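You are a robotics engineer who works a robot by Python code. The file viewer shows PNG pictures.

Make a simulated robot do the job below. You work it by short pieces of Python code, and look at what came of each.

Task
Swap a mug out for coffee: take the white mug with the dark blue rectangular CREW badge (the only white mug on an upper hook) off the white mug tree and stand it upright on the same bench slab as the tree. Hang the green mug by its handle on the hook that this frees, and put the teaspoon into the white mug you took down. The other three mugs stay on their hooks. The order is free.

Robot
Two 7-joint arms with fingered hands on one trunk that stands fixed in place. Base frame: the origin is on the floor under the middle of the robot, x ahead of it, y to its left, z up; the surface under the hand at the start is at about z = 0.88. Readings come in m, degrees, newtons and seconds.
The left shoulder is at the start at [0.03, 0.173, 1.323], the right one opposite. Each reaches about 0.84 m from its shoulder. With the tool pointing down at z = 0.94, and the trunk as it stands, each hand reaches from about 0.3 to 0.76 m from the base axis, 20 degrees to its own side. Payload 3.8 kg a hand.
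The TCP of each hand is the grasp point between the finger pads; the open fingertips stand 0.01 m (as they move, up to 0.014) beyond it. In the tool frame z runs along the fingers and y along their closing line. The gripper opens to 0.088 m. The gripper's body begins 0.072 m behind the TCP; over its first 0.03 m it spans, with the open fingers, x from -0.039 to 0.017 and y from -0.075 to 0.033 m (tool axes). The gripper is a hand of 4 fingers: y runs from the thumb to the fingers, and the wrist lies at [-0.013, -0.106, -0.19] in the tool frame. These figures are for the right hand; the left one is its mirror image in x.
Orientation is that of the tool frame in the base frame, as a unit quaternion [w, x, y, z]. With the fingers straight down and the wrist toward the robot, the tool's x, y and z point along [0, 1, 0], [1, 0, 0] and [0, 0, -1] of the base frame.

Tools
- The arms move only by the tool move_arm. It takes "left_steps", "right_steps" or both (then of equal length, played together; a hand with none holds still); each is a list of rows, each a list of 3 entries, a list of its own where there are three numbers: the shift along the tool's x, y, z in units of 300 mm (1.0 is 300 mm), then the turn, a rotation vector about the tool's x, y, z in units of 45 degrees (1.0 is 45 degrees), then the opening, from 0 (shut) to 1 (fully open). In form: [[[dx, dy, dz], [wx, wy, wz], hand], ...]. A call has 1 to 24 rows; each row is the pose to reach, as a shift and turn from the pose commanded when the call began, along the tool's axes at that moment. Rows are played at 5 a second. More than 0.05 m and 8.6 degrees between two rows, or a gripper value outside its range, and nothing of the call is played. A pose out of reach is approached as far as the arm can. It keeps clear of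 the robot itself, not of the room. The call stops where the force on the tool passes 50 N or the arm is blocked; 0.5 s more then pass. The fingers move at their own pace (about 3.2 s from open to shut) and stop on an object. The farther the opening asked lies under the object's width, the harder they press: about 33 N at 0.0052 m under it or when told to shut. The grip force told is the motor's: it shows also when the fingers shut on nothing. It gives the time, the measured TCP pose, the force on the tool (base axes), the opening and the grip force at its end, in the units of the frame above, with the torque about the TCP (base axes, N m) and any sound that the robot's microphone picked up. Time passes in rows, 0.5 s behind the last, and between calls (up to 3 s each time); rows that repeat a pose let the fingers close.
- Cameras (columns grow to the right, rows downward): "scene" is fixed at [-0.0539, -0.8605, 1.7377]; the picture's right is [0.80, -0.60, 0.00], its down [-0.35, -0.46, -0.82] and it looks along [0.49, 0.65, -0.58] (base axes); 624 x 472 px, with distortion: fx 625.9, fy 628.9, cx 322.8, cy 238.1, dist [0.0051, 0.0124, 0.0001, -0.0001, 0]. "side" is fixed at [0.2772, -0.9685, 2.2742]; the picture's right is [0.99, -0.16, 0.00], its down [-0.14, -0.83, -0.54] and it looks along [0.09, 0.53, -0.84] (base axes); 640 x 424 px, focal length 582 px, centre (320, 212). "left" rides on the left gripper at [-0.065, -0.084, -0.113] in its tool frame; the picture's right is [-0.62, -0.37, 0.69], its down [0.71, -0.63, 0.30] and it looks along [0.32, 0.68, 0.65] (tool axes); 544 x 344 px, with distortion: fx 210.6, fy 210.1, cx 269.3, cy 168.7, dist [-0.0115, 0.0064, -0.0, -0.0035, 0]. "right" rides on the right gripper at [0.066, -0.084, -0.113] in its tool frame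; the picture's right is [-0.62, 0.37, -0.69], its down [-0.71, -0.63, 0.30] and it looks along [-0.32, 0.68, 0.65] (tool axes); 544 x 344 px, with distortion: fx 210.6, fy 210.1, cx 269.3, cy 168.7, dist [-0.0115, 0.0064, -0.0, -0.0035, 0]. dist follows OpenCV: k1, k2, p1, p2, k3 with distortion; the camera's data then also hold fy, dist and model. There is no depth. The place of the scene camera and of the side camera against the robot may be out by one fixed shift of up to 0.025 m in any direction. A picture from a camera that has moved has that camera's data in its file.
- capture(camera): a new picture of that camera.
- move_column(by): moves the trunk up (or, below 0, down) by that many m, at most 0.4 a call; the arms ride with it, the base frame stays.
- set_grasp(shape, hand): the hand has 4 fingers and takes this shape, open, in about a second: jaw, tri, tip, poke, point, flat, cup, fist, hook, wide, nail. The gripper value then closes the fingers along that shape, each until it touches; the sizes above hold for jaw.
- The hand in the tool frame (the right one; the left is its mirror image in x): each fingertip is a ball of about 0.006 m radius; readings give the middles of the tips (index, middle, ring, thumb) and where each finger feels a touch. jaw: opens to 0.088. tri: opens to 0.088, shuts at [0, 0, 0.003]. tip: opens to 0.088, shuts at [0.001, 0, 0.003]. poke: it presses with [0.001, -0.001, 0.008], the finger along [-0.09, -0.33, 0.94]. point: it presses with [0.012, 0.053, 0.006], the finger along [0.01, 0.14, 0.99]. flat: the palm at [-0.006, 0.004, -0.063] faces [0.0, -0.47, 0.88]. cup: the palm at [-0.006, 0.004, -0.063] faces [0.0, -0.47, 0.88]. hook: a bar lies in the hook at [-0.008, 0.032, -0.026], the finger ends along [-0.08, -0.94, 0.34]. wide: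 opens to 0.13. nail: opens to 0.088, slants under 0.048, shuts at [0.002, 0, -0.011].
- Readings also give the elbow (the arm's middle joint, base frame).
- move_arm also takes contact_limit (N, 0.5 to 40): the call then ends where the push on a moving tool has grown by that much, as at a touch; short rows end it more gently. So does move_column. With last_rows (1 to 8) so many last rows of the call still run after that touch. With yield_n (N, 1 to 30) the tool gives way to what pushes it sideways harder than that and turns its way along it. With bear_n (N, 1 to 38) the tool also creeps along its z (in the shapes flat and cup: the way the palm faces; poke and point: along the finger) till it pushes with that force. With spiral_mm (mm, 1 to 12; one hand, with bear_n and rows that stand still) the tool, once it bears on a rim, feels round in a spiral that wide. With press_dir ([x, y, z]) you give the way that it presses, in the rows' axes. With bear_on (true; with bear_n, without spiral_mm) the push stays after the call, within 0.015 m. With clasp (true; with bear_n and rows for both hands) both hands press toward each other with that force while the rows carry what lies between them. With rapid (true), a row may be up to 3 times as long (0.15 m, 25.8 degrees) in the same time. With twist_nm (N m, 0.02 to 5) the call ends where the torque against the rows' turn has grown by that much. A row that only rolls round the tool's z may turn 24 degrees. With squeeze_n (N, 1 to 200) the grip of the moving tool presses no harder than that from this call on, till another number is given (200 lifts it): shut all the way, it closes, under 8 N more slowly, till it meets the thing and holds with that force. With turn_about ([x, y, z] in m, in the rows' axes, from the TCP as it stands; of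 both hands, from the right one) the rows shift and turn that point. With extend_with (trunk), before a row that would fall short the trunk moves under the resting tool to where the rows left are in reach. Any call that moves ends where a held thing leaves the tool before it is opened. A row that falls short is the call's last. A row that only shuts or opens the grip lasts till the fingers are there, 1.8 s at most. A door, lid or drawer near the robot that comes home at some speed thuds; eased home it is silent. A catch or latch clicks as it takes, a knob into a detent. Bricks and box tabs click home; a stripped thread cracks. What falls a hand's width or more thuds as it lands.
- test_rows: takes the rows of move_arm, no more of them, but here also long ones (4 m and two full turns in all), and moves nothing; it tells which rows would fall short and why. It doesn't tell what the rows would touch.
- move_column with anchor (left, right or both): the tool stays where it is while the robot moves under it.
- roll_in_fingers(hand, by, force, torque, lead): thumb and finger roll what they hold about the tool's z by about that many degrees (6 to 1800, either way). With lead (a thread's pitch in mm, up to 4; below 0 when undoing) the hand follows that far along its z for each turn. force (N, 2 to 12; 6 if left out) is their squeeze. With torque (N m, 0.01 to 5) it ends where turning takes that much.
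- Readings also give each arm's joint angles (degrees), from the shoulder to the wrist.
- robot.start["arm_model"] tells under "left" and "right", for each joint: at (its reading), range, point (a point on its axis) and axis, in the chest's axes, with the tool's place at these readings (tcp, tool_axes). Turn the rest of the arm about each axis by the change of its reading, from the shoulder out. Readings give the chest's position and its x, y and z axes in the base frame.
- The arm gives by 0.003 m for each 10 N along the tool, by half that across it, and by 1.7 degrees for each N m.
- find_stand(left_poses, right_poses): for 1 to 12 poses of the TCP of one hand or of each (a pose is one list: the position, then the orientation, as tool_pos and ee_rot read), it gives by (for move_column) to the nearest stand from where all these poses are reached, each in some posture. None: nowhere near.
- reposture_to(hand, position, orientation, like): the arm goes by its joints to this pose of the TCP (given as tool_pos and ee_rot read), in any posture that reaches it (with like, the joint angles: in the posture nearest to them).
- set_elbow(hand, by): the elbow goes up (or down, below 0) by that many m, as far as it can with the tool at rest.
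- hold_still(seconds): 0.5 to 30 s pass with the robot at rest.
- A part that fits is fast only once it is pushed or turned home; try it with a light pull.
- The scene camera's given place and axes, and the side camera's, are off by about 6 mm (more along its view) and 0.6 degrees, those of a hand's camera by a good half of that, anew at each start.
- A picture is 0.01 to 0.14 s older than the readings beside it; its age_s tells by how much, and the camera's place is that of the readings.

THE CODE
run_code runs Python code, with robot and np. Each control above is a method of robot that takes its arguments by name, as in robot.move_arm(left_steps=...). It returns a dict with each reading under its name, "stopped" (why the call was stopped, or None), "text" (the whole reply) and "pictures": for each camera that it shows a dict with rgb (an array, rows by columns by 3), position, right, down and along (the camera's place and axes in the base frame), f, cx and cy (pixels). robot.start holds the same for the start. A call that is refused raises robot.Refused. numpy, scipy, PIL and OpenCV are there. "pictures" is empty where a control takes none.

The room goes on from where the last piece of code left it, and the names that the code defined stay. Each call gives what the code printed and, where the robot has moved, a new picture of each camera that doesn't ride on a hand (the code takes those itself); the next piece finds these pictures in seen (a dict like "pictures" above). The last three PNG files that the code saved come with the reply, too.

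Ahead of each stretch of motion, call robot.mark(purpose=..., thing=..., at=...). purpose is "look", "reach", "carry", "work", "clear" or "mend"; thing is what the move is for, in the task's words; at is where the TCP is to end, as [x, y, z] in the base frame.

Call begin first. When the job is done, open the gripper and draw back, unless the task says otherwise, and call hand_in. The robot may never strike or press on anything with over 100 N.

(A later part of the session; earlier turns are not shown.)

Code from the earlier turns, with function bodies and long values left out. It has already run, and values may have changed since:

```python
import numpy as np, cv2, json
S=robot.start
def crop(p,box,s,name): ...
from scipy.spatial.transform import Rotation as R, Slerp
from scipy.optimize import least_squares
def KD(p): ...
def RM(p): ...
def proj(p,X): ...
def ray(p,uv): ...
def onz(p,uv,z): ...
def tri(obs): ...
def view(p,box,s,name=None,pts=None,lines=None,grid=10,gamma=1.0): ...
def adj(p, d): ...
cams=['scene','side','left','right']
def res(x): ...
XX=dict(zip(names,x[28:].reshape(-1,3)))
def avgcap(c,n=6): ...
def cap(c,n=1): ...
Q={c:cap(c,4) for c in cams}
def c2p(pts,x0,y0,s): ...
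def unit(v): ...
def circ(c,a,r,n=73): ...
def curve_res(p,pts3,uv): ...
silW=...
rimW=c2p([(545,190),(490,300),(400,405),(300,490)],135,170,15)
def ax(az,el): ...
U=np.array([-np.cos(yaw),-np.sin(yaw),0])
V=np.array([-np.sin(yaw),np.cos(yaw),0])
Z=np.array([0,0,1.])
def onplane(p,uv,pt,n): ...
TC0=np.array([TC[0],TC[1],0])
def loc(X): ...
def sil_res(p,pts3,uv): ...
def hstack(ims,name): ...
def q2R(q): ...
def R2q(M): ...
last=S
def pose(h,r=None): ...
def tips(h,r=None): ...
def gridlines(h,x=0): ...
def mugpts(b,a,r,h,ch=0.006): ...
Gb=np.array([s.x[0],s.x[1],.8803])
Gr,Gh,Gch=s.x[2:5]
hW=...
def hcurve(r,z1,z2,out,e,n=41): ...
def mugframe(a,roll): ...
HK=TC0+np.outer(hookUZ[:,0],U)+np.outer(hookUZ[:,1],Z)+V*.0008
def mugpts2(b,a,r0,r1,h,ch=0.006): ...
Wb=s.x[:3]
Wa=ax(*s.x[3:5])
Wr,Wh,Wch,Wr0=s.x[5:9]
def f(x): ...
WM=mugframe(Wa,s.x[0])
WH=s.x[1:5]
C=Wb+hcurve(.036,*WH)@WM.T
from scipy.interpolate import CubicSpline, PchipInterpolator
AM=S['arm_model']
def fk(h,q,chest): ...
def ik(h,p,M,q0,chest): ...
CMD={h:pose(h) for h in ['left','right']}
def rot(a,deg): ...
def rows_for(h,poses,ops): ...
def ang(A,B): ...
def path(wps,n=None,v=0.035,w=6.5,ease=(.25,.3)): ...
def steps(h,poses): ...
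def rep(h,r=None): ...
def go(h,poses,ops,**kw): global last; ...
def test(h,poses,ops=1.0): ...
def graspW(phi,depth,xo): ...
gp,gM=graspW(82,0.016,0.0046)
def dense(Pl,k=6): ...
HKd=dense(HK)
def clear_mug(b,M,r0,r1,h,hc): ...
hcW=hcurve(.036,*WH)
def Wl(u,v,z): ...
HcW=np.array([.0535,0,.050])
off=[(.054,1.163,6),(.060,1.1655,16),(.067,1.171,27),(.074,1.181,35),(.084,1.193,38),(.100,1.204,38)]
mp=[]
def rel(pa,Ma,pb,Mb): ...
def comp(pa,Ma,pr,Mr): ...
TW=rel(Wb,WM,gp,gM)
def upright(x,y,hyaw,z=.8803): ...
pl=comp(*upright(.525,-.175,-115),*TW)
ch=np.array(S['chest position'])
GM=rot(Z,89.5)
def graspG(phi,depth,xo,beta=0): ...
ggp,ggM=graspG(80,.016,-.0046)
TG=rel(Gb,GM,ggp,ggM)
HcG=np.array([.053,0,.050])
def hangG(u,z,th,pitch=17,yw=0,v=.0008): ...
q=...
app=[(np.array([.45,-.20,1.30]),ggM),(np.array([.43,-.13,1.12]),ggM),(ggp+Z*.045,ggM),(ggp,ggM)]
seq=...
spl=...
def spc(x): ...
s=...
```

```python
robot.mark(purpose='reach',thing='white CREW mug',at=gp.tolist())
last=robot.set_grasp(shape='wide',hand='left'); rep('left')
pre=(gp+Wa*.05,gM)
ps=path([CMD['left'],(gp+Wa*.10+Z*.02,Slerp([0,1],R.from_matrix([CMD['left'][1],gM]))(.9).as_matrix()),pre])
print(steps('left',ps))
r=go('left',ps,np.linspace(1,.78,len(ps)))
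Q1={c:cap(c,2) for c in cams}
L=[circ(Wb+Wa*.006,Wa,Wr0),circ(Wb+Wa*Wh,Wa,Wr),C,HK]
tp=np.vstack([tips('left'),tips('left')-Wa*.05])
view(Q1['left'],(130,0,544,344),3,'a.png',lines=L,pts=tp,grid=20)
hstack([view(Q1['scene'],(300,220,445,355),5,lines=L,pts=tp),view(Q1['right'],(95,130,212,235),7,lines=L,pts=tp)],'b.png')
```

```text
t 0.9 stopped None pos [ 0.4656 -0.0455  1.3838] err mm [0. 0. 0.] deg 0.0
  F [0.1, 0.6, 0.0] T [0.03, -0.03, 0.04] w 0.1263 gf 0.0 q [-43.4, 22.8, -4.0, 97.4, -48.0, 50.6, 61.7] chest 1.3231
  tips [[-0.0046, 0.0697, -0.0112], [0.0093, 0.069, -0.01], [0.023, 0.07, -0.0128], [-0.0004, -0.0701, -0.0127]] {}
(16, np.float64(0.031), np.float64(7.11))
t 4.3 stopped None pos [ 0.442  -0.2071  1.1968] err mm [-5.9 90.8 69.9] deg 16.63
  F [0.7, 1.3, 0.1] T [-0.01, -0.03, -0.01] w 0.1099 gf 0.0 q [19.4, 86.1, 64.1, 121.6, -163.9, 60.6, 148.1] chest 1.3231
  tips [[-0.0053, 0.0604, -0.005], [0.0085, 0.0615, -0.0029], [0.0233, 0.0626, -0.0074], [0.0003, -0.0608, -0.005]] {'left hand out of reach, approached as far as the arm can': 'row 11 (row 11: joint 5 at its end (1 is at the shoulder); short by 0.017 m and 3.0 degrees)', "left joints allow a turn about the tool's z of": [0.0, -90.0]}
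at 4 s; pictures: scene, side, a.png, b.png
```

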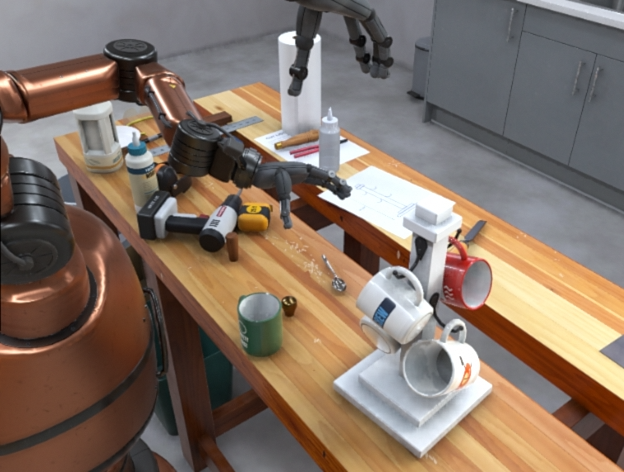

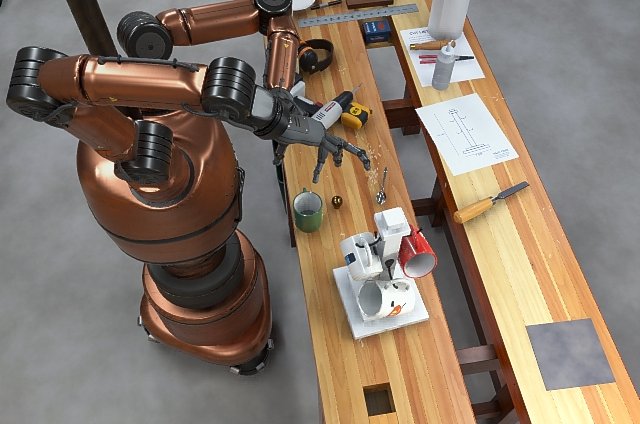

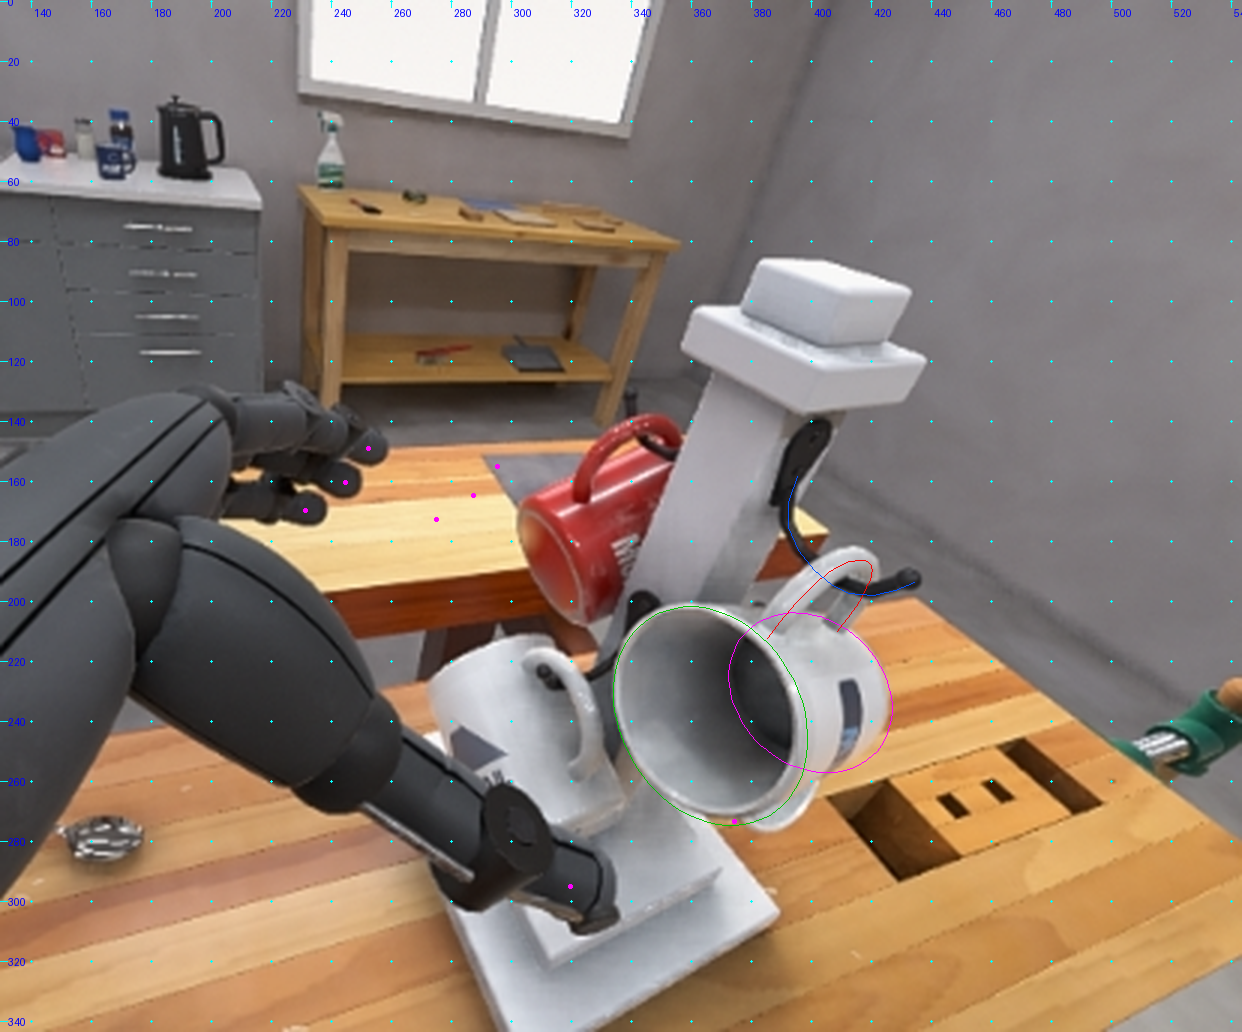

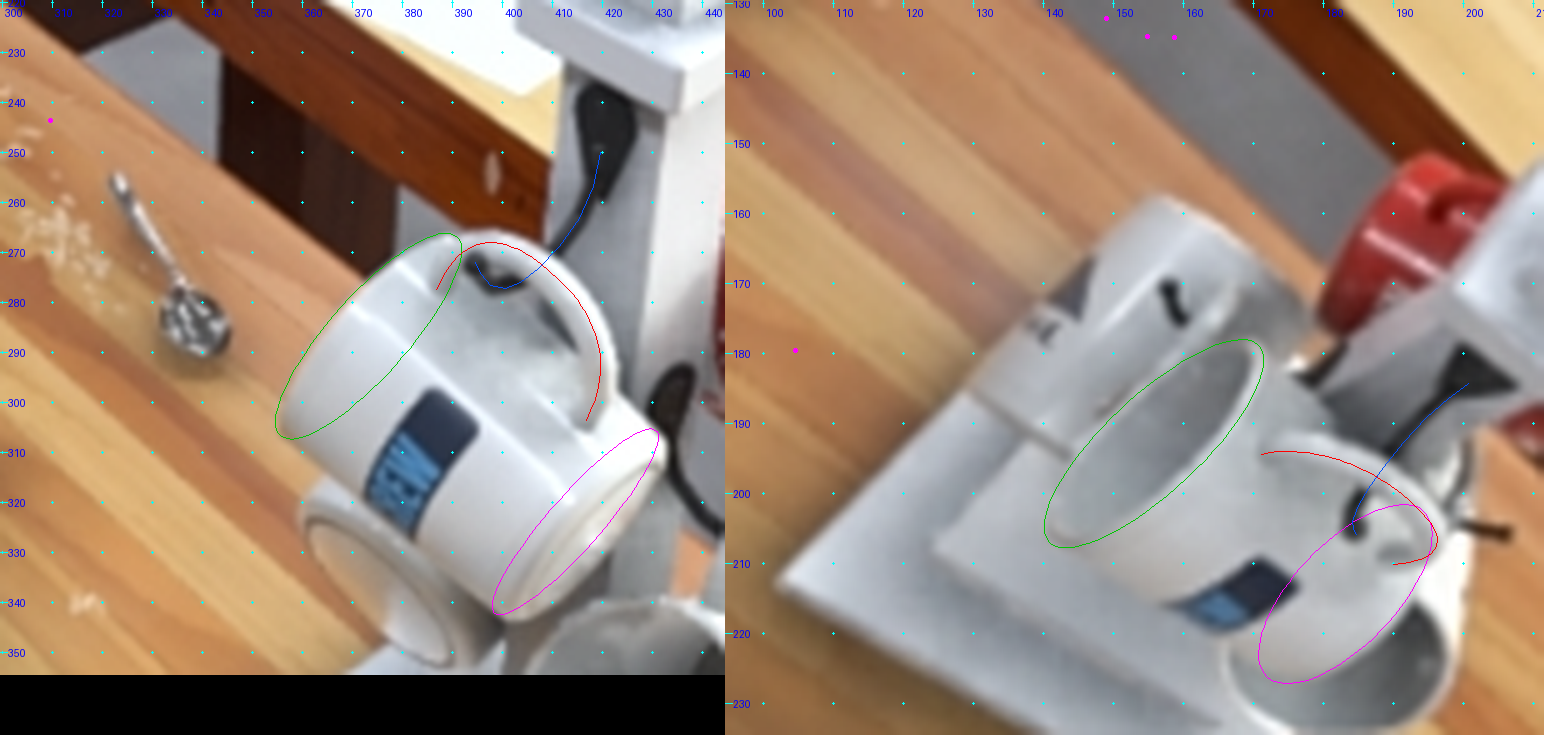

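```python
CMD['left']=pose('left')
r=robot.test_rows(left_steps=[[[0,0,0],[0,0,0],.8]]); print(r['text']); print(tips('left'))
print(last['left_elbow'])
ch=np.array(last['chest position'])
def swivel_scan(h,p,M,q0,chest,zs):
    rg=np.array(AM[h]['range']); out=[]; q=np.array(q0,float)
    for ze in zs:
        def f(q_):
            a,B,pts=fk(h,q_,chest); return np.r_[(a-p)*1000,np.degrees(R.from_matrix(B@M.T).as_rotvec())*3,(pts[3][2]-ze)*100]
        s=least_squares(f,q); q=s.x; out.append((ze,np.round(q),fk(h,q,chest)[2][3].round(3),round(np.minimum(q-rg[:,0],rg[:,1]-q).min())))
    return out
q0=np.array(last['left_joint angles'])
offp=[comp(b,M,*TW) for b,M in mp]
for nm,(p,M) in [('now',CMD['left']),('pre',pre),('grasp',(gp,gM)),('off3',offp[2]),('off',offp[-1]),('place',pl)]:
    print(nm)
    for o in swivel_scan('left',p,M,q0,ch,[1.35,1.3,1.25,1.2,1.15,1.1]): print('   ',o)
test('left',[pre,(gp,gM)]+offp+[(pl[0]+Z*.08,pl[1]),pl])
```

```text
every row is in reach
left fingertips at the last pose, as now bent (base frame): [[0.5, -0.202, 1.208], [0.503, -0.196, 1.195], [0.503, -0.185, 1.186], [0.38, -0.209, 1.193]]
[[ 0.5012 -0.2012  1.2094]
 [ 0.5031 -0.1955  1.1967]
 [ 0.5042 -0.1838  1.1867]
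 [ 0.3811 -0.2073  1.1936]]
[0.344, 0.2474, 1.3035]
now
    (1.35, array([  15.,   78.,   58.,  121., -165.,   57.,  159.]), array([0.344, 0.241, 1.35 ]), -1)
    (1.3, array([  20.,   87.,   65.,  121., -164.,   60.,  147.]), array([0.343, 0.249, 1.3  ]), 0)
    (1.25, array([  24.,   96.,   71.,  121., -164.,   63.,  136.]), array([0.335, 0.25 , 1.25 ]), 0)
    (1.2, array([  26.,  105.,   77.,  121., -164.,   66.,  124.]), array([0.32 , 0.242, 1.2  ]), 0)
    (1.15, array([  28.,  116.,   83.,  121., -165.,   69.,  112.]), array([0.298, 0.223, 1.15 ]), -1)
    (1.1, array([  29.,  130.,   91.,  121., -167.,   73.,   97.]), array([0.263, 0.188, 1.1  ]), -12)
pre
    (1.35, array([ -11.,   85.,   29.,  101., -192.,   62.,  209.]), array([0.343, 0.1  , 1.35 ]), -37)
    (1.3, array([  -1.,   91.,   41.,  101., -194.,   59.,  194.]), array([0.349, 0.135, 1.3  ]), -30)
    (1.25, array([   7.,   99.,   50.,  101., -196.,   56.,  181.]), array([0.344, 0.158, 1.25 ]), -32)
    (1.2, array([  13.,  108.,   58.,  101., -197.,   53.,  168.]), array([0.328, 0.171, 1.2  ]), -33)
    (1.15, array([  19.,  118.,   66.,  101., -197.,   50.,  153.]), array([0.302, 0.174, 1.15 ]), -33)
    (1.1, array([  24.,  130.,   74.,  101., -195.,   46.,  135.]), array([0.263, 0.165, 1.1  ]), -31)
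grasp
    (1.35, array([ -22.,   88.,   24.,   89., -187.,   59.,  216.]), array([0.323, 0.042, 1.35 ]), -44)
    (1.3, array([ -10.,   95.,   38.,   89., -192.,   57.,  199.]), array([0.338, 0.081, 1.3  ]), -28)
    (1.25, array([  -2.,  102.,   49.,   89., -195.,   54.,  185.]), array([0.337, 0.106, 1.25 ]), -31)
    (1.2, array([   5.,  111.,   59.,   89., -198.,   51.,  171.]), array([0.323, 0.121, 1.2  ]), -34)
    (1.15, array([  10.,  122.,   69.,   89., -199.,   47.,  155.]), array([0.298, 0.126, 1.15 ]), -35)
    (1.1, array([  14.,  134.,   81.,   89., -199.,   42.,  136.]), array([0.256, 0.116, 1.1  ]), -35)
off3
    (1.35, array([ -11.,   86.,   42.,   97., -168.,   46.,  206.]), array([0.341, 0.092, 1.35 ]), -34)
    (1.3, array([  -4.,   94.,   52.,   97., -167.,   48.,  191.]), array([0.346, 0.113, 1.3  ]), -19)
    (1.25, array([   2.,  102.,   62.,   97., -167.,   51.,  177.]), array([0.34 , 0.124, 1.25 ]), -5)
    (1.2, array([   6.,  112.,   70.,   97., -167.,   54.,  163.]), array([0.324, 0.128, 1.2  ]), -3)
    (1.15, array([  10.,  123.,   80.,   97., -169.,   56.,  148.]), array([0.297, 0.121, 1.15 ]), -5)
    (1.1, array([  11.,  137.,   93.,   97., -172.,   59.,  130.]), array([0.251, 0.099, 1.1  ]), -19)
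off
    (1.35, array([  -8.,   86.,   54.,  103., -152.,   48.,  197.]), array([0.345, 0.108, 1.35 ]), -25)
    (1.3, array([  -2.,   94.,   62.,  103., -152.,   53.,  185.]), array([0.347, 0.118, 1.3  ]), -13)
    (1.25, array([   2.,  104.,   70.,  103., -153.,   58.,  173.]), array([0.34 , 0.121, 1.25 ]), -1)
    (1.2, array([   5.,  114.,   79.,  103., -156.,   63.,  161.]), array([0.323, 0.117, 1.2  ]), 4)
    (1.15, array([   6.,  125.,   88.,  103., -160.,   68.,  148.]), array([0.293, 0.103, 1.15 ]), -7)
    (1.1, array([   4.,  141.,  103.,  103., -166.,   73.,  131.]), array([0.24 , 0.071, 1.1  ]), -23)
place
    (1.35, array([ -15.,   85.,   17.,   76., -121.,   24.,   91.]), array([0.338, 0.082, 1.35 ]), 33)
    (1.3, array([  -2.,   92.,   37.,   76., -125.,   37.,   74.]), array([0.348, 0.129, 1.3  ]), 26)
    (1.25, array([   6.,  100.,   52.,   76., -132.,   47.,   63.]), array([0.343, 0.153, 1.25 ]), 18)
    (1.2, array([  12.,  109.,   65.,   76., -139.,   56.,   52.]), array([0.328, 0.162, 1.2  ]), 9)
    (1.15, array([  16.,  121.,   80.,   76., -149.,   63.,   40.]), array([0.302, 0.155, 1.15 ]), -3)
    (1.1, array([  16.,  136.,  101.,   76., -162.,   70.,   23.]), array([0.258, 0.123, 1.1  ]), -18)
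left hand would fall short: row 1, 2, 3, 4, 5 (row 1: joint 5 at its end (1 is at the shoulder); short by 0.113 m and 16.0 degrees; another posture of the arm reaches the last pose; with extend_with the robot looks for a place from which the rows are in reach)
left fingertips at the last pose, as now bent (base frame): [[0.569, -0.217, 0.958], [0.578, -0.206, 0.956], [0.586, -0.194, 0.96], [0.47, -0.147, 0.959]]
at 4 s; pictures: scene, side
```

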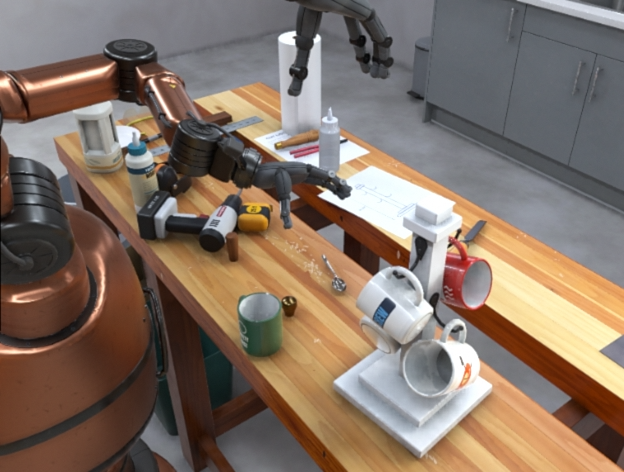

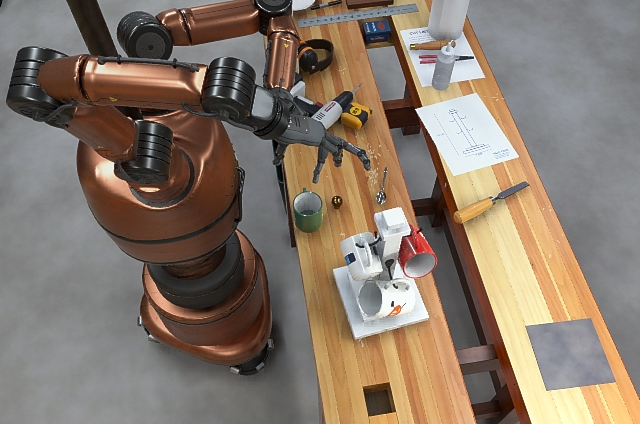

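```python
handpts=np.array([[0,0,0],[-.005,.062,0],[.023,.062,0],[0,-.062,0],[.01,.06,-.04],[-.065,-.084,-.113],[.01,0,-.1],[.039,0,-.08]])
def tree_dist(X):
    l=loc(X); out=[]
    obst=np.vstack([mugpts2(Wb,Wa,Wr0,Wr,Wh),C,[Wl(u,v,z) for u in (-.03,.03) for v in (-.03,.03) for z in np.linspace(.9,1.26,13)],[Wl(u,.09,z) for u in(-.05,0,.05) for z in (.97,1.03)],[XX['tipN']],circ(Gb+Z*Gh,Z,Gr)])
    return np.linalg.norm(X[:,None]-obst[None],axis=2).min()
for d in [.06,.09]:
  tgt=(gp+Wa*d,gM)
  for o in swivel_scan('left',*tgt,[-33,75,3,105,-6,-68,58],ch,[1.42,1.36,1.30,1.25]):
    qs=np.linspace(q0,o[1],21); T=[fk('left',q,ch) for q in qs]
    pp=np.array([t[0] for t in T])
    print(d,o[:2],'min clearance',round(min(tree_dist(t[0]+handpts@t[1].T) for t in T),3),'lo',pp.min(0).round(3),'hi',pp.max(0).round(3),'len',np.linalg.norm(np.diff(pp,axis=0),axis=1).sum().round(3))
view(Q1['left'],(265,75,455,315),6,'a.png')
view(Q1['left'],(375,130,445,225),14,'b.png',lines=[HK,C])
```

```text
0.06 (1.42, array([-32.,  77.,   5., 103.,  -6., -67.,  55.])) min clearance 0.007 lo [ 0.189 -0.322  1.076] hi [ 0.444 -0.208  1.197] len 0.583
0.06 (1.36, array([-11.,  83.,  28., 103., -12., -63.,  31.])) min clearance 0.006 lo [ 0.221 -0.328  1.113] hi [ 0.444 -0.208  1.197] len 0.525
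0.06 (1.3, array([  1.,  91.,  41., 103., -15., -60.,  14.])) min clearance 0.016 lo [ 0.238 -0.323  1.126] hi [ 0.448 -0.208  1.199] len 0.514
0.06 (1.25, array([  9.,  99.,  50., 103., -16., -57.,   0.])) min clearance 0.026 lo [ 0.248 -0.317  1.127] hi [ 0.45  -0.208  1.22 ] len 0.515
0.09 (1.42, array([-23.,  74.,  11., 109., -10., -68.,  49.])) min clearance 0.023 lo [ 0.194 -0.303  1.091] hi [ 0.444 -0.208  1.197] len 0.566
0.09 (1.36, array([ -5.,  81.,  30., 109., -14., -64.,  28.])) min clearance 0.025 lo [ 0.219 -0.304  1.117] hi [ 0.442 -0.208  1.197] len 0.526
0.09 (1.3, array([  6.,  89.,  42., 109., -16., -60.,  11.])) min clearance 0.039 lo [ 0.233 -0.3    1.129] hi [ 0.441 -0.208  1.208] len 0.514
0.09 (1.25, array([ 14.,  97.,  50., 109., -17., -57.,  -2.])) min clearance 0.052 lo [ 0.243 -0.294  1.134] hi [ 0.443 -0.208  1.225] len 0.513
at 4 s; pictures: a.png, b.png
```

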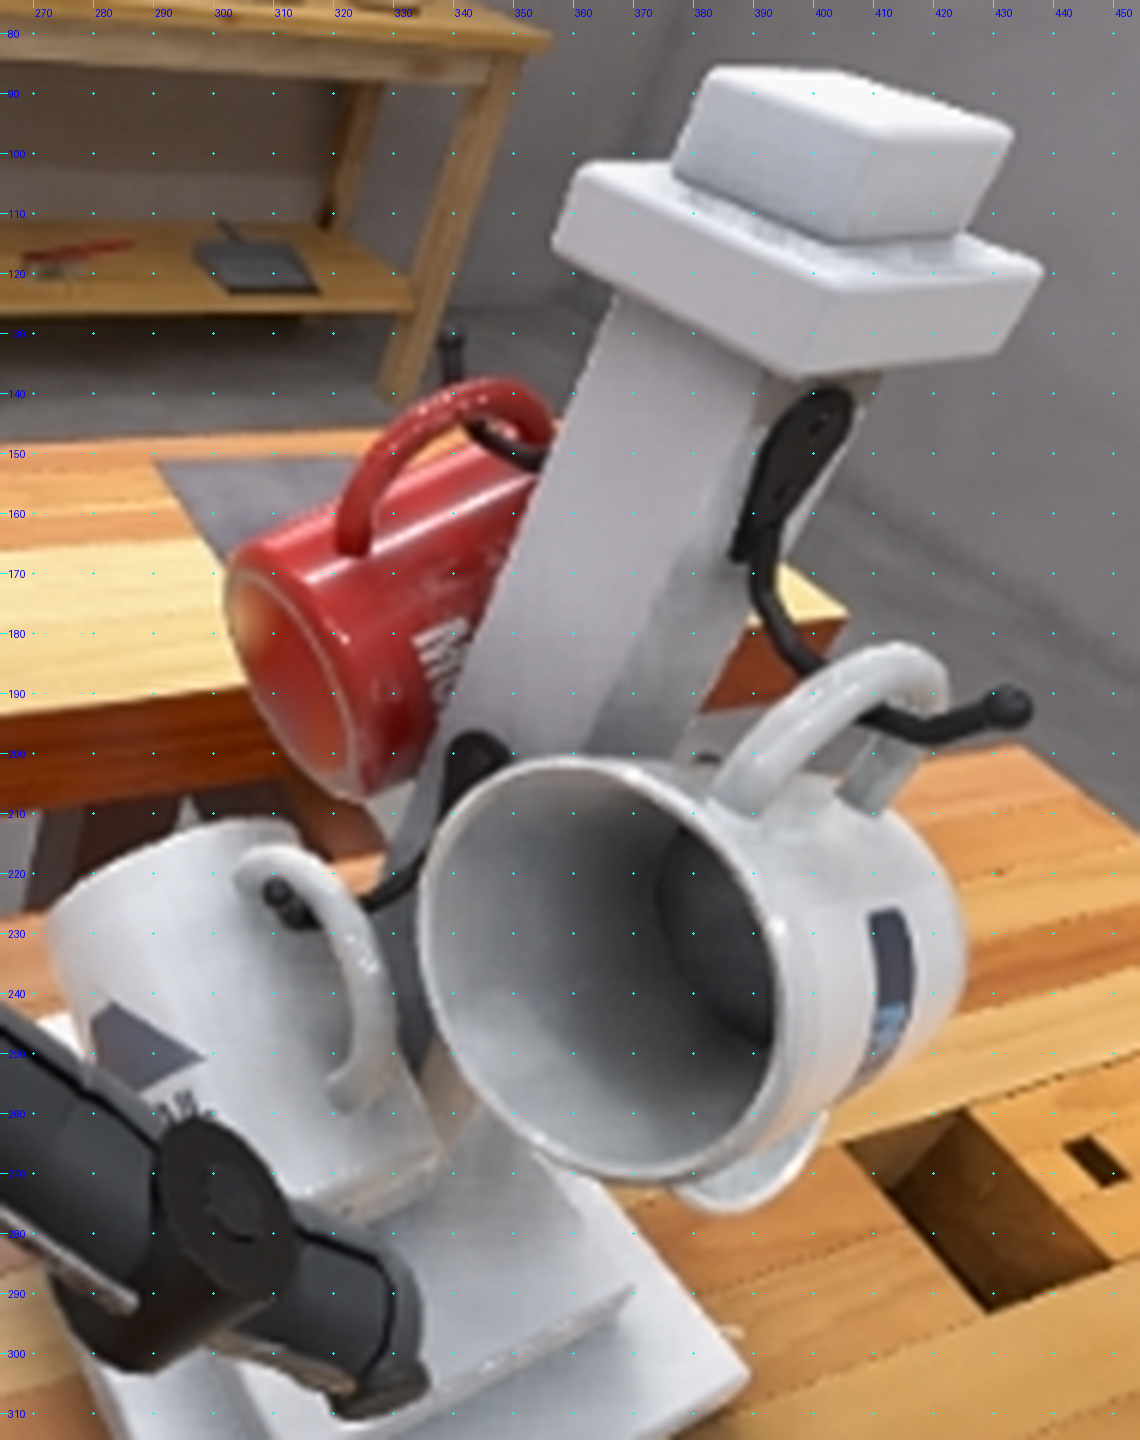

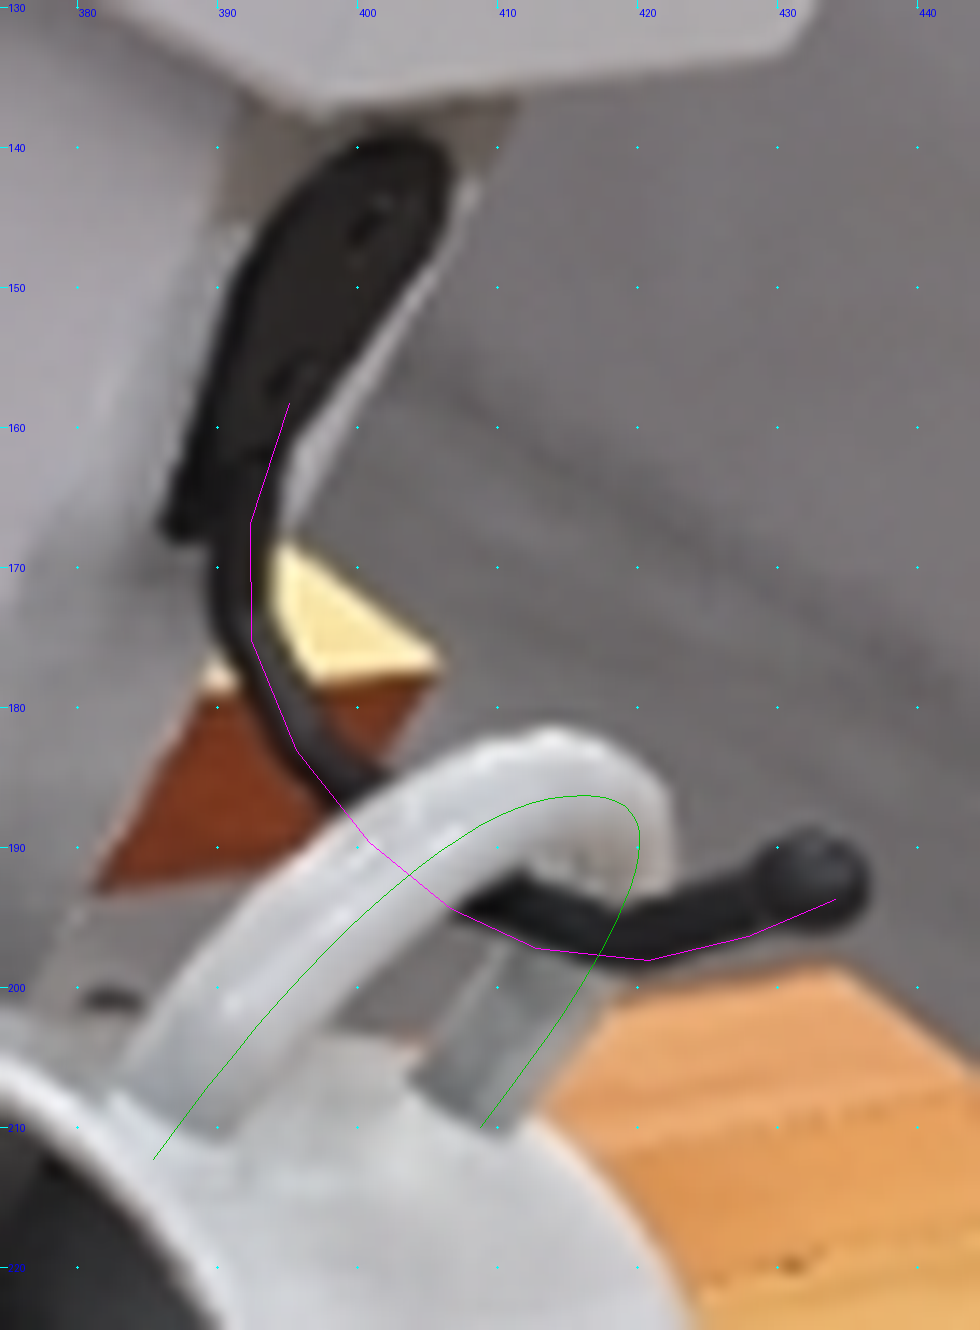

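```python
tgt=(gp+Wa*.10+Z*.005,gM)
o=swivel_scan('left',*tgt,[-33,75,3,105,-6,-68,58],ch,[1.42,1.36,1.30,1.27])[-1]; print(o)
qs=np.linspace(q0,o[1],21); T=[fk('left',q,ch) for q in qs]; print(min(tree_dist(t[0]+handpts@t[1].T) for t in T),np.array([t[0] for t in T]).min(0))
robot.mark(purpose='mend',thing='white CREW mug (wrist posture to reach it)',at=tgt[0].tolist())
try:
    last=robot.reposture_to(hand='left',position=tgt[0].tolist(),orientation=R2q(tgt[1]),like=o[1].tolist())
    CMD['left']=tgt; rep('left')
except robot.Refused as e: print('refused',e)
```

```text
(1.27, array([ 13.,  93.,  48., 112., -16., -58.,   2.]), array([0.347, 0.204, 1.27 ]), 25)
0.05821706293431081 [ 0.2352 -0.2882  1.1344]
t 8.3 stopped None pos [ 0.4412 -0.2504  1.1454] err mm [-0.  -0.3  0.5] deg 0.31
  F [0.0, -0.3, 0.3] T [0.0, 0.02, -0.02] w 0.1103 gf 0.1 q [12.2, 91.9, 47.5, 112.0, -15.5, -59.0, 3.0] chest 1.3226
  tips [[-0.0048, 0.0617, -0.0048], [0.0085, 0.0615, -0.0029], [0.0233, 0.0626, -0.0074], [0.0002, -0.0623, -0.0049]] {}
at 8 s; pictures: scene, side
```

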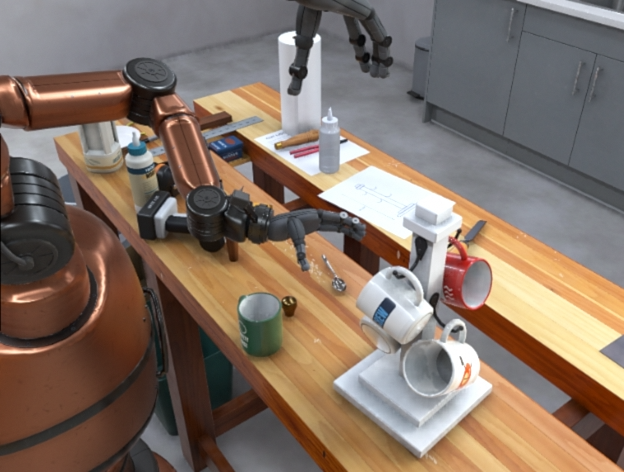

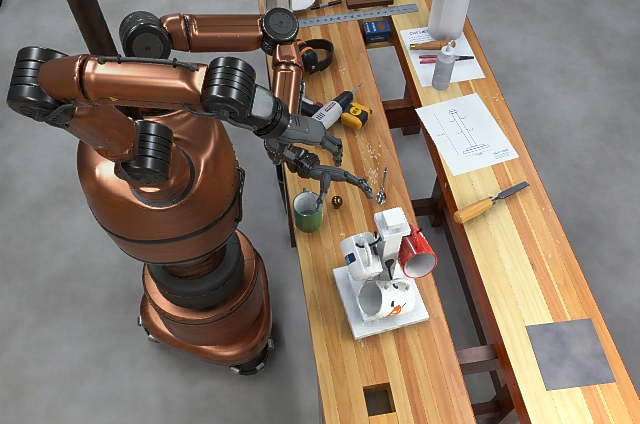

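```python
Q2={c:cap(c,2) for c in cams}
L=[circ(Wb+Wa*.006,Wa,Wr0),circ(Wb+Wa*Wh,Wa,Wr),C,HK]
tp=np.vstack([tips('left')]+[XX[k] for k in ['tip','tipN','tipred','holeA','holeB','b2','sandA','sandD']])
view(Q2['left'],(220,100,470,330),5,'a.png',lines=L,pts=tp)
hstack([view(Q2['scene'],(280,195,400,300),6,lines=L,pts=tp),view(Q2['side'],(300,160,400,250),7,lines=L,pts=tp)],'b.png')
view(Q2['right'],(0,90,220,260),5,'c.png',lines=L,pts=tp)
```

```text
at 8 s; pictures: a.png, b.png, c.png
```

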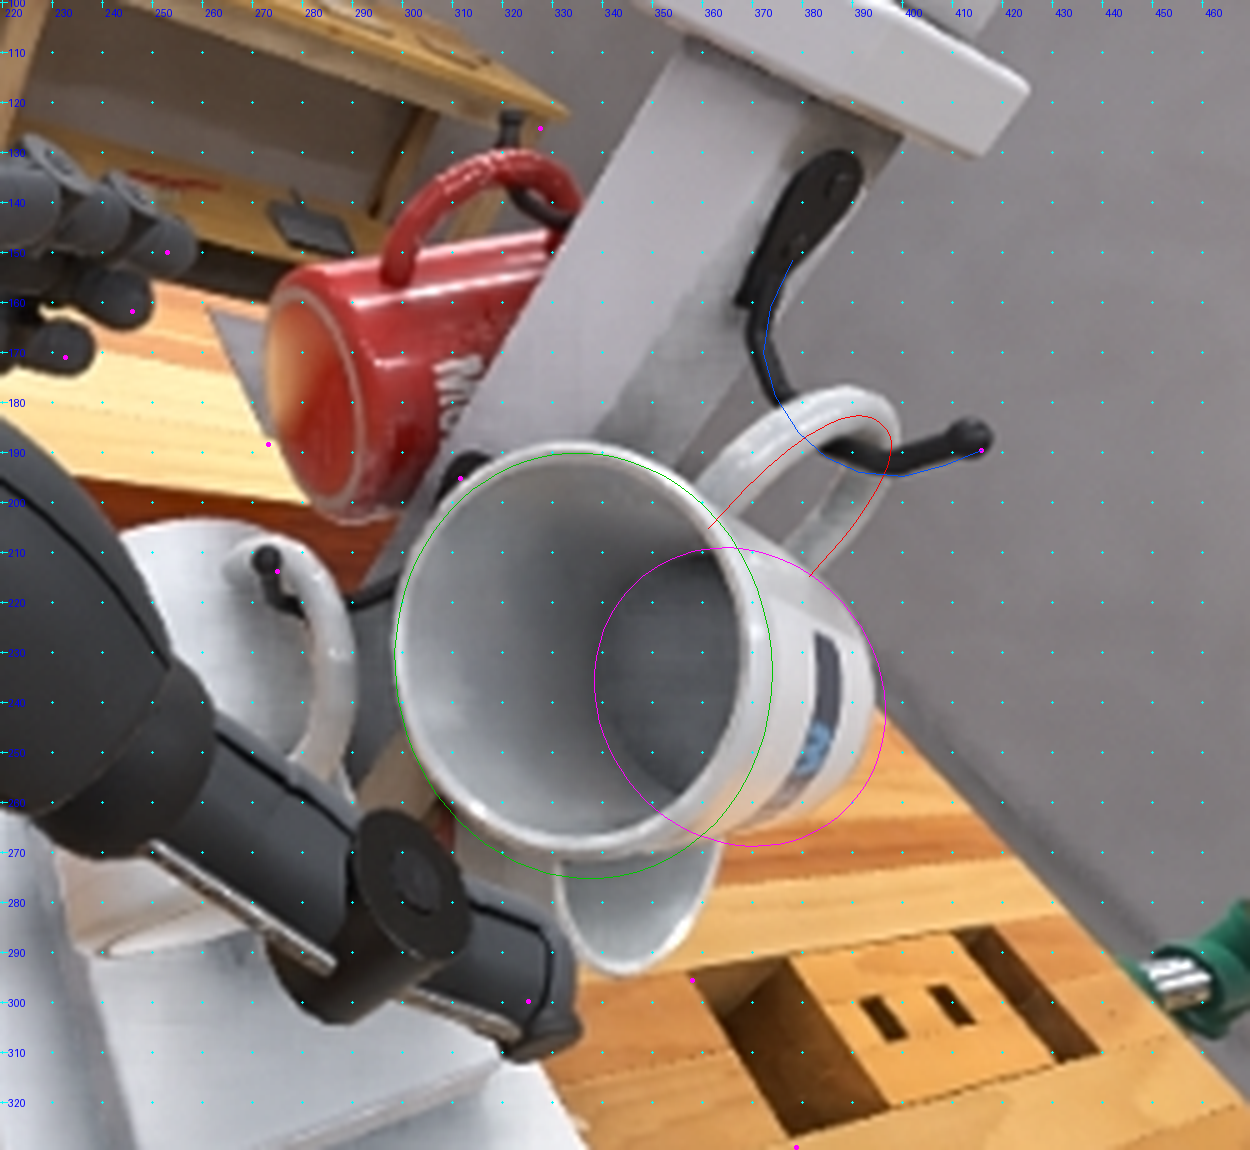

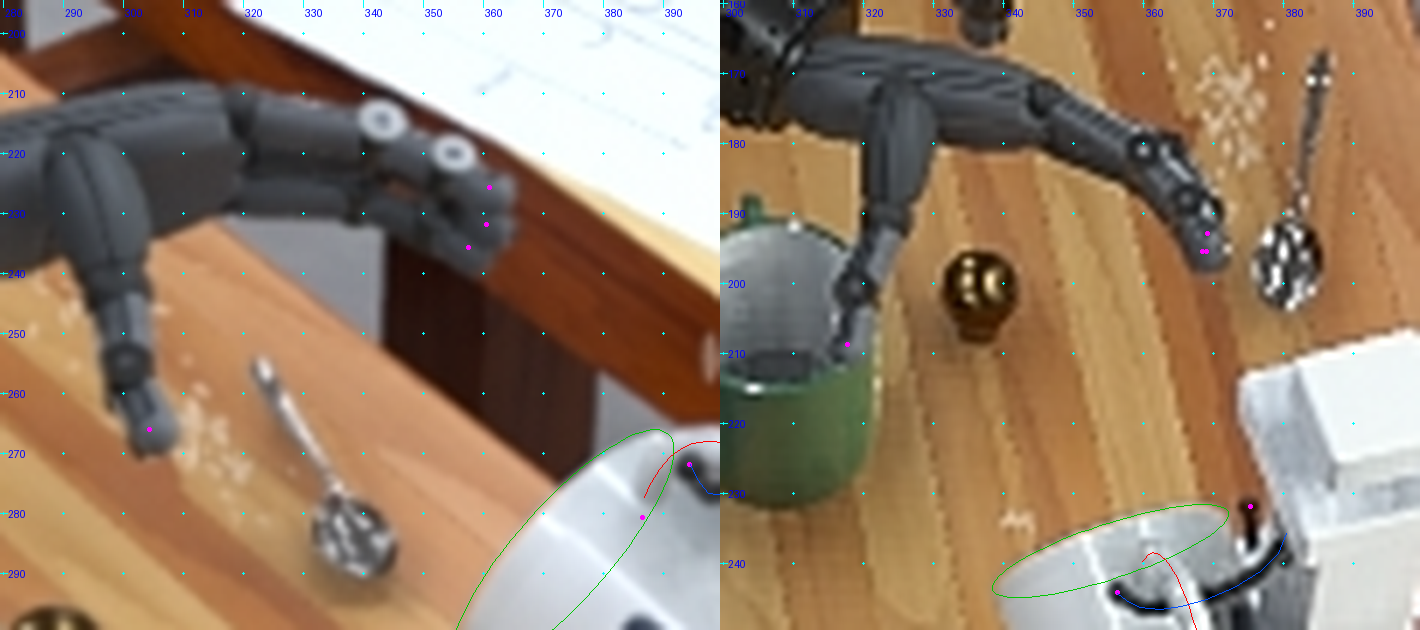

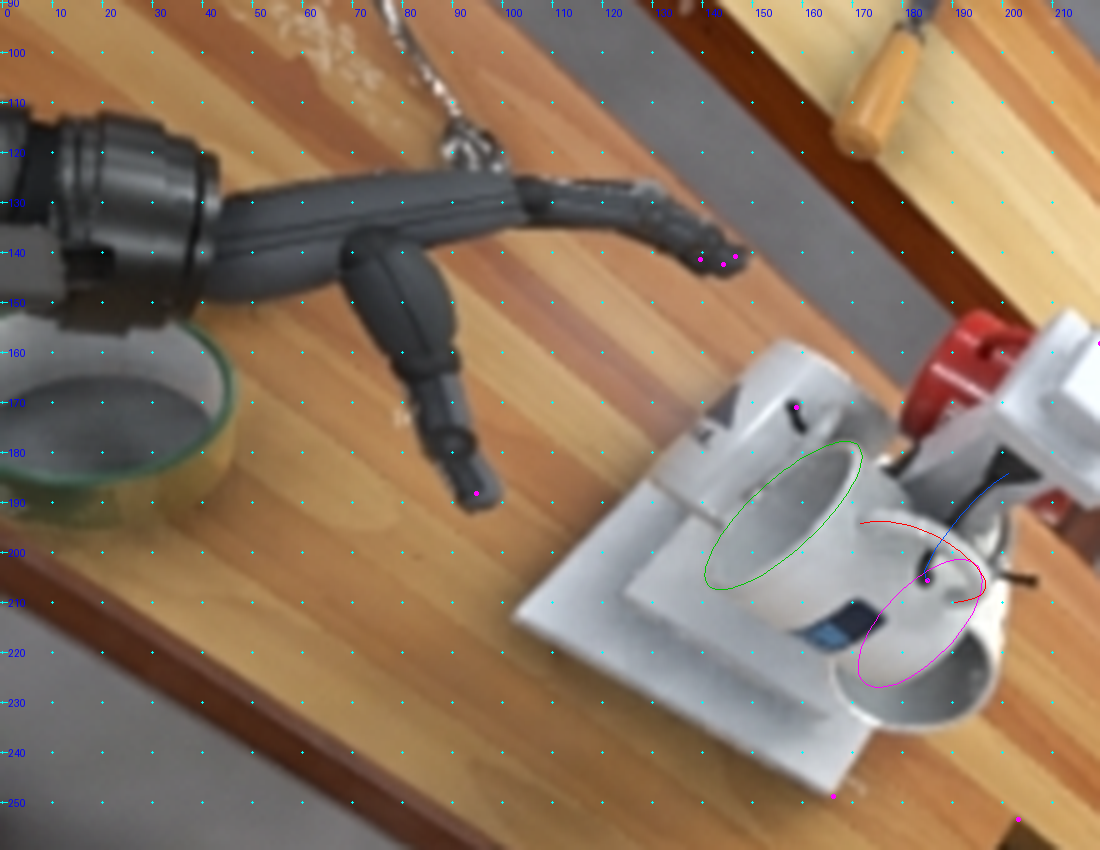

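```python
def refine_cam(p,obs,sp=.0015,sr=.4):
    X=np.array([o[0] for o in obs]); uv=np.array([o[1] for o in obs])
    s=least_squares(lambda d:np.r_[((proj(adj(p,d),X)-uv)/.7).ravel(),d[:3]/sp,d[3:]/np.radians(sr)],np.zeros(6),x_scale=.01)
    print('cam',s.x[:3],np.degrees(s.x[3:]),np.round(s.fun[:-6]*.7,1)); return adj(p,s.x)
t2=tips('left')
L2=refine_cam(Q2['left'],list(zip([XX['tip'],XX['tipN'],XX['holeA'],XX['holeB'],XX['sandB'],t2[1],t2[2]],c2p([(971,439),(266,561),(790,1137),(688,969),(205,307),(124,300),(64,348)],220,100,5))))
L1=refine_cam(Q1['left'],list(zip([XX['tip'],XX['tipN'],XX['holeA'],XX['holeB'],XX['sandB']],c2p([(1009,707),(278,892),(988,1315),(840,1141),(152,461)],265,75,6))))
sil1=c2p([(418,900),(450,815),(520,765),(600,756),(440,1030),(500,1125),(620,1182),(968,955),(950,1030),(880,1085),(930,850),(800,1135)],265,75,6)
rim1=c2p([(690,800),(755,880),(785,990),(770,1100),(700,1168)],265,75,6)
sil2=c2p([(393,640),(412,550),(480,468),(570,440),(410,740),(470,820),(590,855),(878,690),(862,760),(800,805),(850,610),(770,540)],220,100,5)
rim2=c2p([(680,490),(735,580),(750,670),(730,760),(660,830)],220,100,5)
def f(x):
    a=ax(x[3],x[4]); m=mugpts2(x[:3],a,x[8],x[5],x[6],x[7]); r=[]
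    for c,uv in silW.items(): r+=sil_res(Q[c],m,uv)
    rc=circ(x[:3]+a*(x[6]-.001),a,x[5]-.002)
    r+=curve_res(Q['right'],rc,rimW)
    r+=sil_res(L1,m,sil1)+sil_res(L2,m,sil2)+curve_res(L1,rc,rim1)+curve_res(L2,rc,rim2)
    return r
s=least_squares(f,np.r_[Wb,1.71,.26,Wr,Wh,Wch,Wr0],x_scale=[.01,.01,.01,.1,.1,.01,.01,.01,.01]); print(s.x,np.degrees(s.x[3:5]),np.round(s.fun,1))
Wb=s.x[:3];Wa=ax(*s.x[3:5]);Wr,Wh,Wch,Wr0=s.x[5:9]
print('W',loc(Wb),loc(Wb+Wa*Wh))
h1=c2p([(175,1110),(280,970),(400,850),(540,780),(630,830),(600,900),(480,1080)],375,130,14)
def f(x):
    M=mugframe(Wa,x[0]); C=Wb+hcurve(.036,*x[1:5])@M.T; r=[]
    for c,uv in hW.items(): r+=curve_res(Q[c],C,uv)
    return r+curve_res(L1,C,h1)
s=least_squares(f,[0,.02,.075,.03,.9],x_scale=[.1,.01,.01,.01,.1]); print(s.x,np.round(s.fun,1))
WM=mugframe(Wa,s.x[0]); WH=s.x[1:5]; hcW=hcurve(.036,*WH); C=Wb+hcW@WM.T
for w in c2p([(245,480),(240,610),(285,715),(355,790),(490,900),(630,938),(720,912),(812,880)],375,130,14): print(loc(onplane(L1,w,Wl(0,.0005,0),V)))
# post edges
for w in c2p([(615,290),(470,640),(750,385),(650,610)],265,75,6): print('post',loc(onplane(L1,w,Wl(0,.018,0),V)))
L=[circ(Wb+Wa*.006,Wa,Wr0),circ(Wb+Wa*Wh,Wa,Wr),C,HK]
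hstack([view(L1,(320,130,445,280),6,lines=L),view(L2,(290,130,425,280),6,lines=L)],'a.png')
```

```text
cam [ 0.0008  0.0009 -0.0004] [ 0.292  -0.1255 -0.0179] [ 0.2  0.1  1.1  0.1 -0.2 -0.5 -0.3  0.2  0.2  0.6  0.4  0.2 -1.  -0.2]
cam [ 0.001   0.0005 -0.0001] [ 0.1573 -0.0324 -0.0994] [ 0.2  0.1  0.3 -0.  -0.4 -0.6  0.2  0.6 -0.1  0.2]
[ 0.4652 -0.4161  1.0903  1.7082  0.2626  0.0405  0.0907  0.0038  0.0352] [97.8739 15.0457] [-0.1 -0.2  0.3  0.3 -0.1 -0.   0.8  0.6  1.1  0.5 -0.3 -0.1 -0.3 -0.   0.3  0.2  0.3 -0.6 -0.6 -0.4 -0.2 -0.   0.2  0.  -0.1  0.3  0.1  0.8  0.2  0.3 -0.1
 -0.5 -0.3  0.2 -0.3  0.1  0.   0.2  0.3 -0.1 -0.3 -0.7 -0.2 -0.3  0.5 -0.6 -0.1  0.6  0.7 -0.2  1.3 -0.1  0.3  0.6  0.4  0.2 -0.  -1.6  0.3 -0.2 -2.7  0.1
  0.1  1.3  0.6  0.5  0.1  0.3  0.1  1.1  0.7  0.5  0.1]
W [ 0.0542 -0.0358  1.0903] [0.0563 0.0518 1.1139]
[0.0345 0.0177 0.0763 0.0366 0.8285] [0.5 0.9 0.1 0.1 0.1 0.4 0.  0.2 0.7 0.2 0.1 0.5 0.3 0.1 0.2 0.3 0.2 0.2 0.3 0.1 0.5 0.6 0.4 0.7 0.2 0.2 0.1 0.1 0.4 0.5]
[0.0214 0.0005 1.1834]
[0.0265 0.0005 1.1731]
[0.0343 0.0005 1.1674]
[0.0424 0.0005 1.1655]
[0.0558 0.0005 1.1646]
[0.0656 0.0005 1.169 ]
[0.0696 0.0005 1.1751]
[0.0732 0.0005 1.1814]
post [-0.0208  0.018   1.2188]
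post [-0.0213  0.018   1.1278]
post [0.0146 0.018  1.2152]
post [0.0168 0.018  1.1647]
at 8 s; pictures: a.png
```

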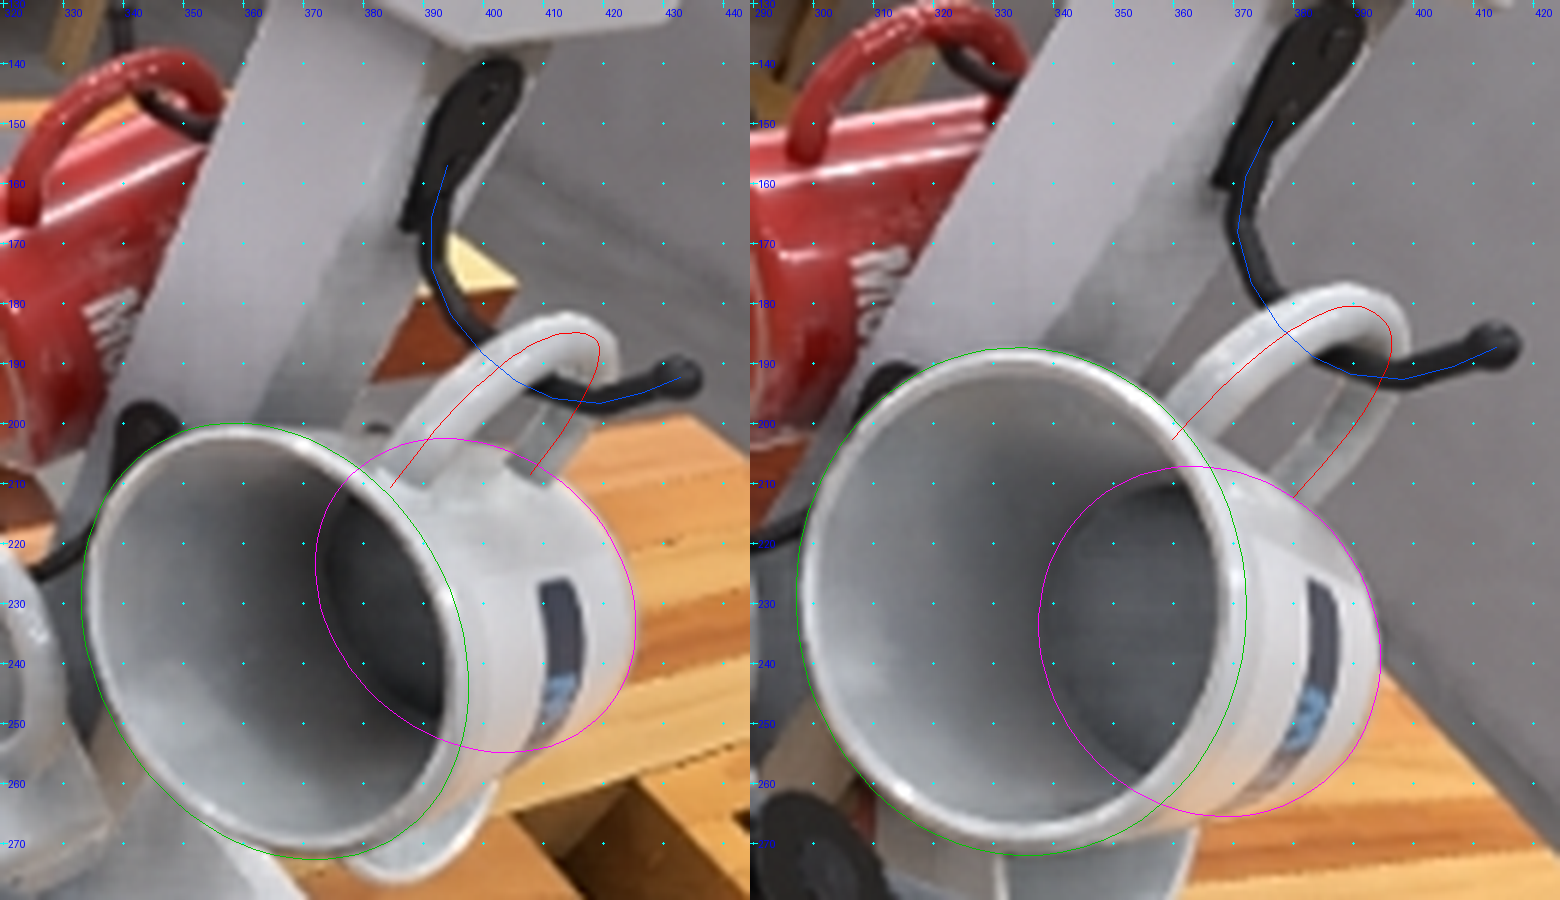

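```python
hookUZ=np.array([[.020,1.192],[.0215,1.183],[.0267,1.1725],[.035,1.1668],[.043,1.1645],[.052,1.1637],[.059,1.165],[.066,1.169],[.070,1.1753],[.0734,1.1816]])
HK=TC0+np.outer(hookUZ[:,0],U)+np.outer(hookUZ[:,1],Z)+V*.0006; HKd=dense(HK)
def go(h,poses,ops,**kw):
    global last
    rows=rows_for(h,poses,ops)
    t=robot.test_rows(**{h+'_steps':rows})['text']
    if not t.startswith('every row'): print('NOT PLAYED:',t); return None
    r=robot.move_arm(**{h+'_steps':rows},**kw); last=r
    CMD[h]=(np.array(poses[-1][0]),poses[-1][1]); rep(h)
    if r['stopped'] or np.linalg.norm(pose(h)[0]-CMD[h][0])>.004: CMD[h]=pose(h); print('CMD reset to measured')
    return r
gp,gM=graspW(82,0.016,0.0046); gp=gp-gM[:,1]*.0015
TW=rel(Wb,WM,gp,gM)
robot.mark(purpose='reach',thing='white CREW mug',at=gp.tolist())
ps=path([CMD['left'],(gp+Wa*.04+Z*.001,gM),(gp,gM)],n=10,ease=(.2,.6)); print(steps('left',ps))
r=go('left',ps,np.r_[np.linspace(.83,.78,4),[.78]*6])
def look(L=None,tp=None,boxes=None):
    global Qn
    Qn={c:cap(c,2) for c in cams}
look()
L=[circ(Wb+Wa*.006,Wa,Wr0),circ(Wb+Wa*Wh,Wa,Wr),C,HK]; tp=tips('left')
view(Qn['left'],(180,40,480,344),4,'a.png',pts=tp,grid=20)
hstack([view(Qn['scene'],(320,220,445,355),5,lines=L,pts=tp),view(Qn['side'],(315,200,400,288),7,lines=L,pts=tp),view(Qn['right'],(115,150,212,235),7,lines=L,pts=tp)],'b.png')
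```

```text
(10, np.float64(0.0159), np.float64(0.13))
t 10.6 stopped None pos [ 0.4525 -0.3466  1.1143] err mm [-1.  -0.6  0.3] deg 0.29
  F [-0.2, -0.8, 0.3] T [-0.01, -0.01, 0.03] w 0.1011 gf 0.1 q [-2.3, 102.4, 49.1, 89.9, -15.4, -55.0, 4.8] chest 1.3226
  tips [[-0.0052, 0.0559, -0.0027], [0.0087, 0.0566, 0.0004], [0.0225, 0.057, -0.004], [-0.0002, -0.0565, -0.0023]] {"left joints allow a turn about the tool's z of": [330.0, -210.0]}
at 11 s; pictures: scene, side, a.png, b.png
```

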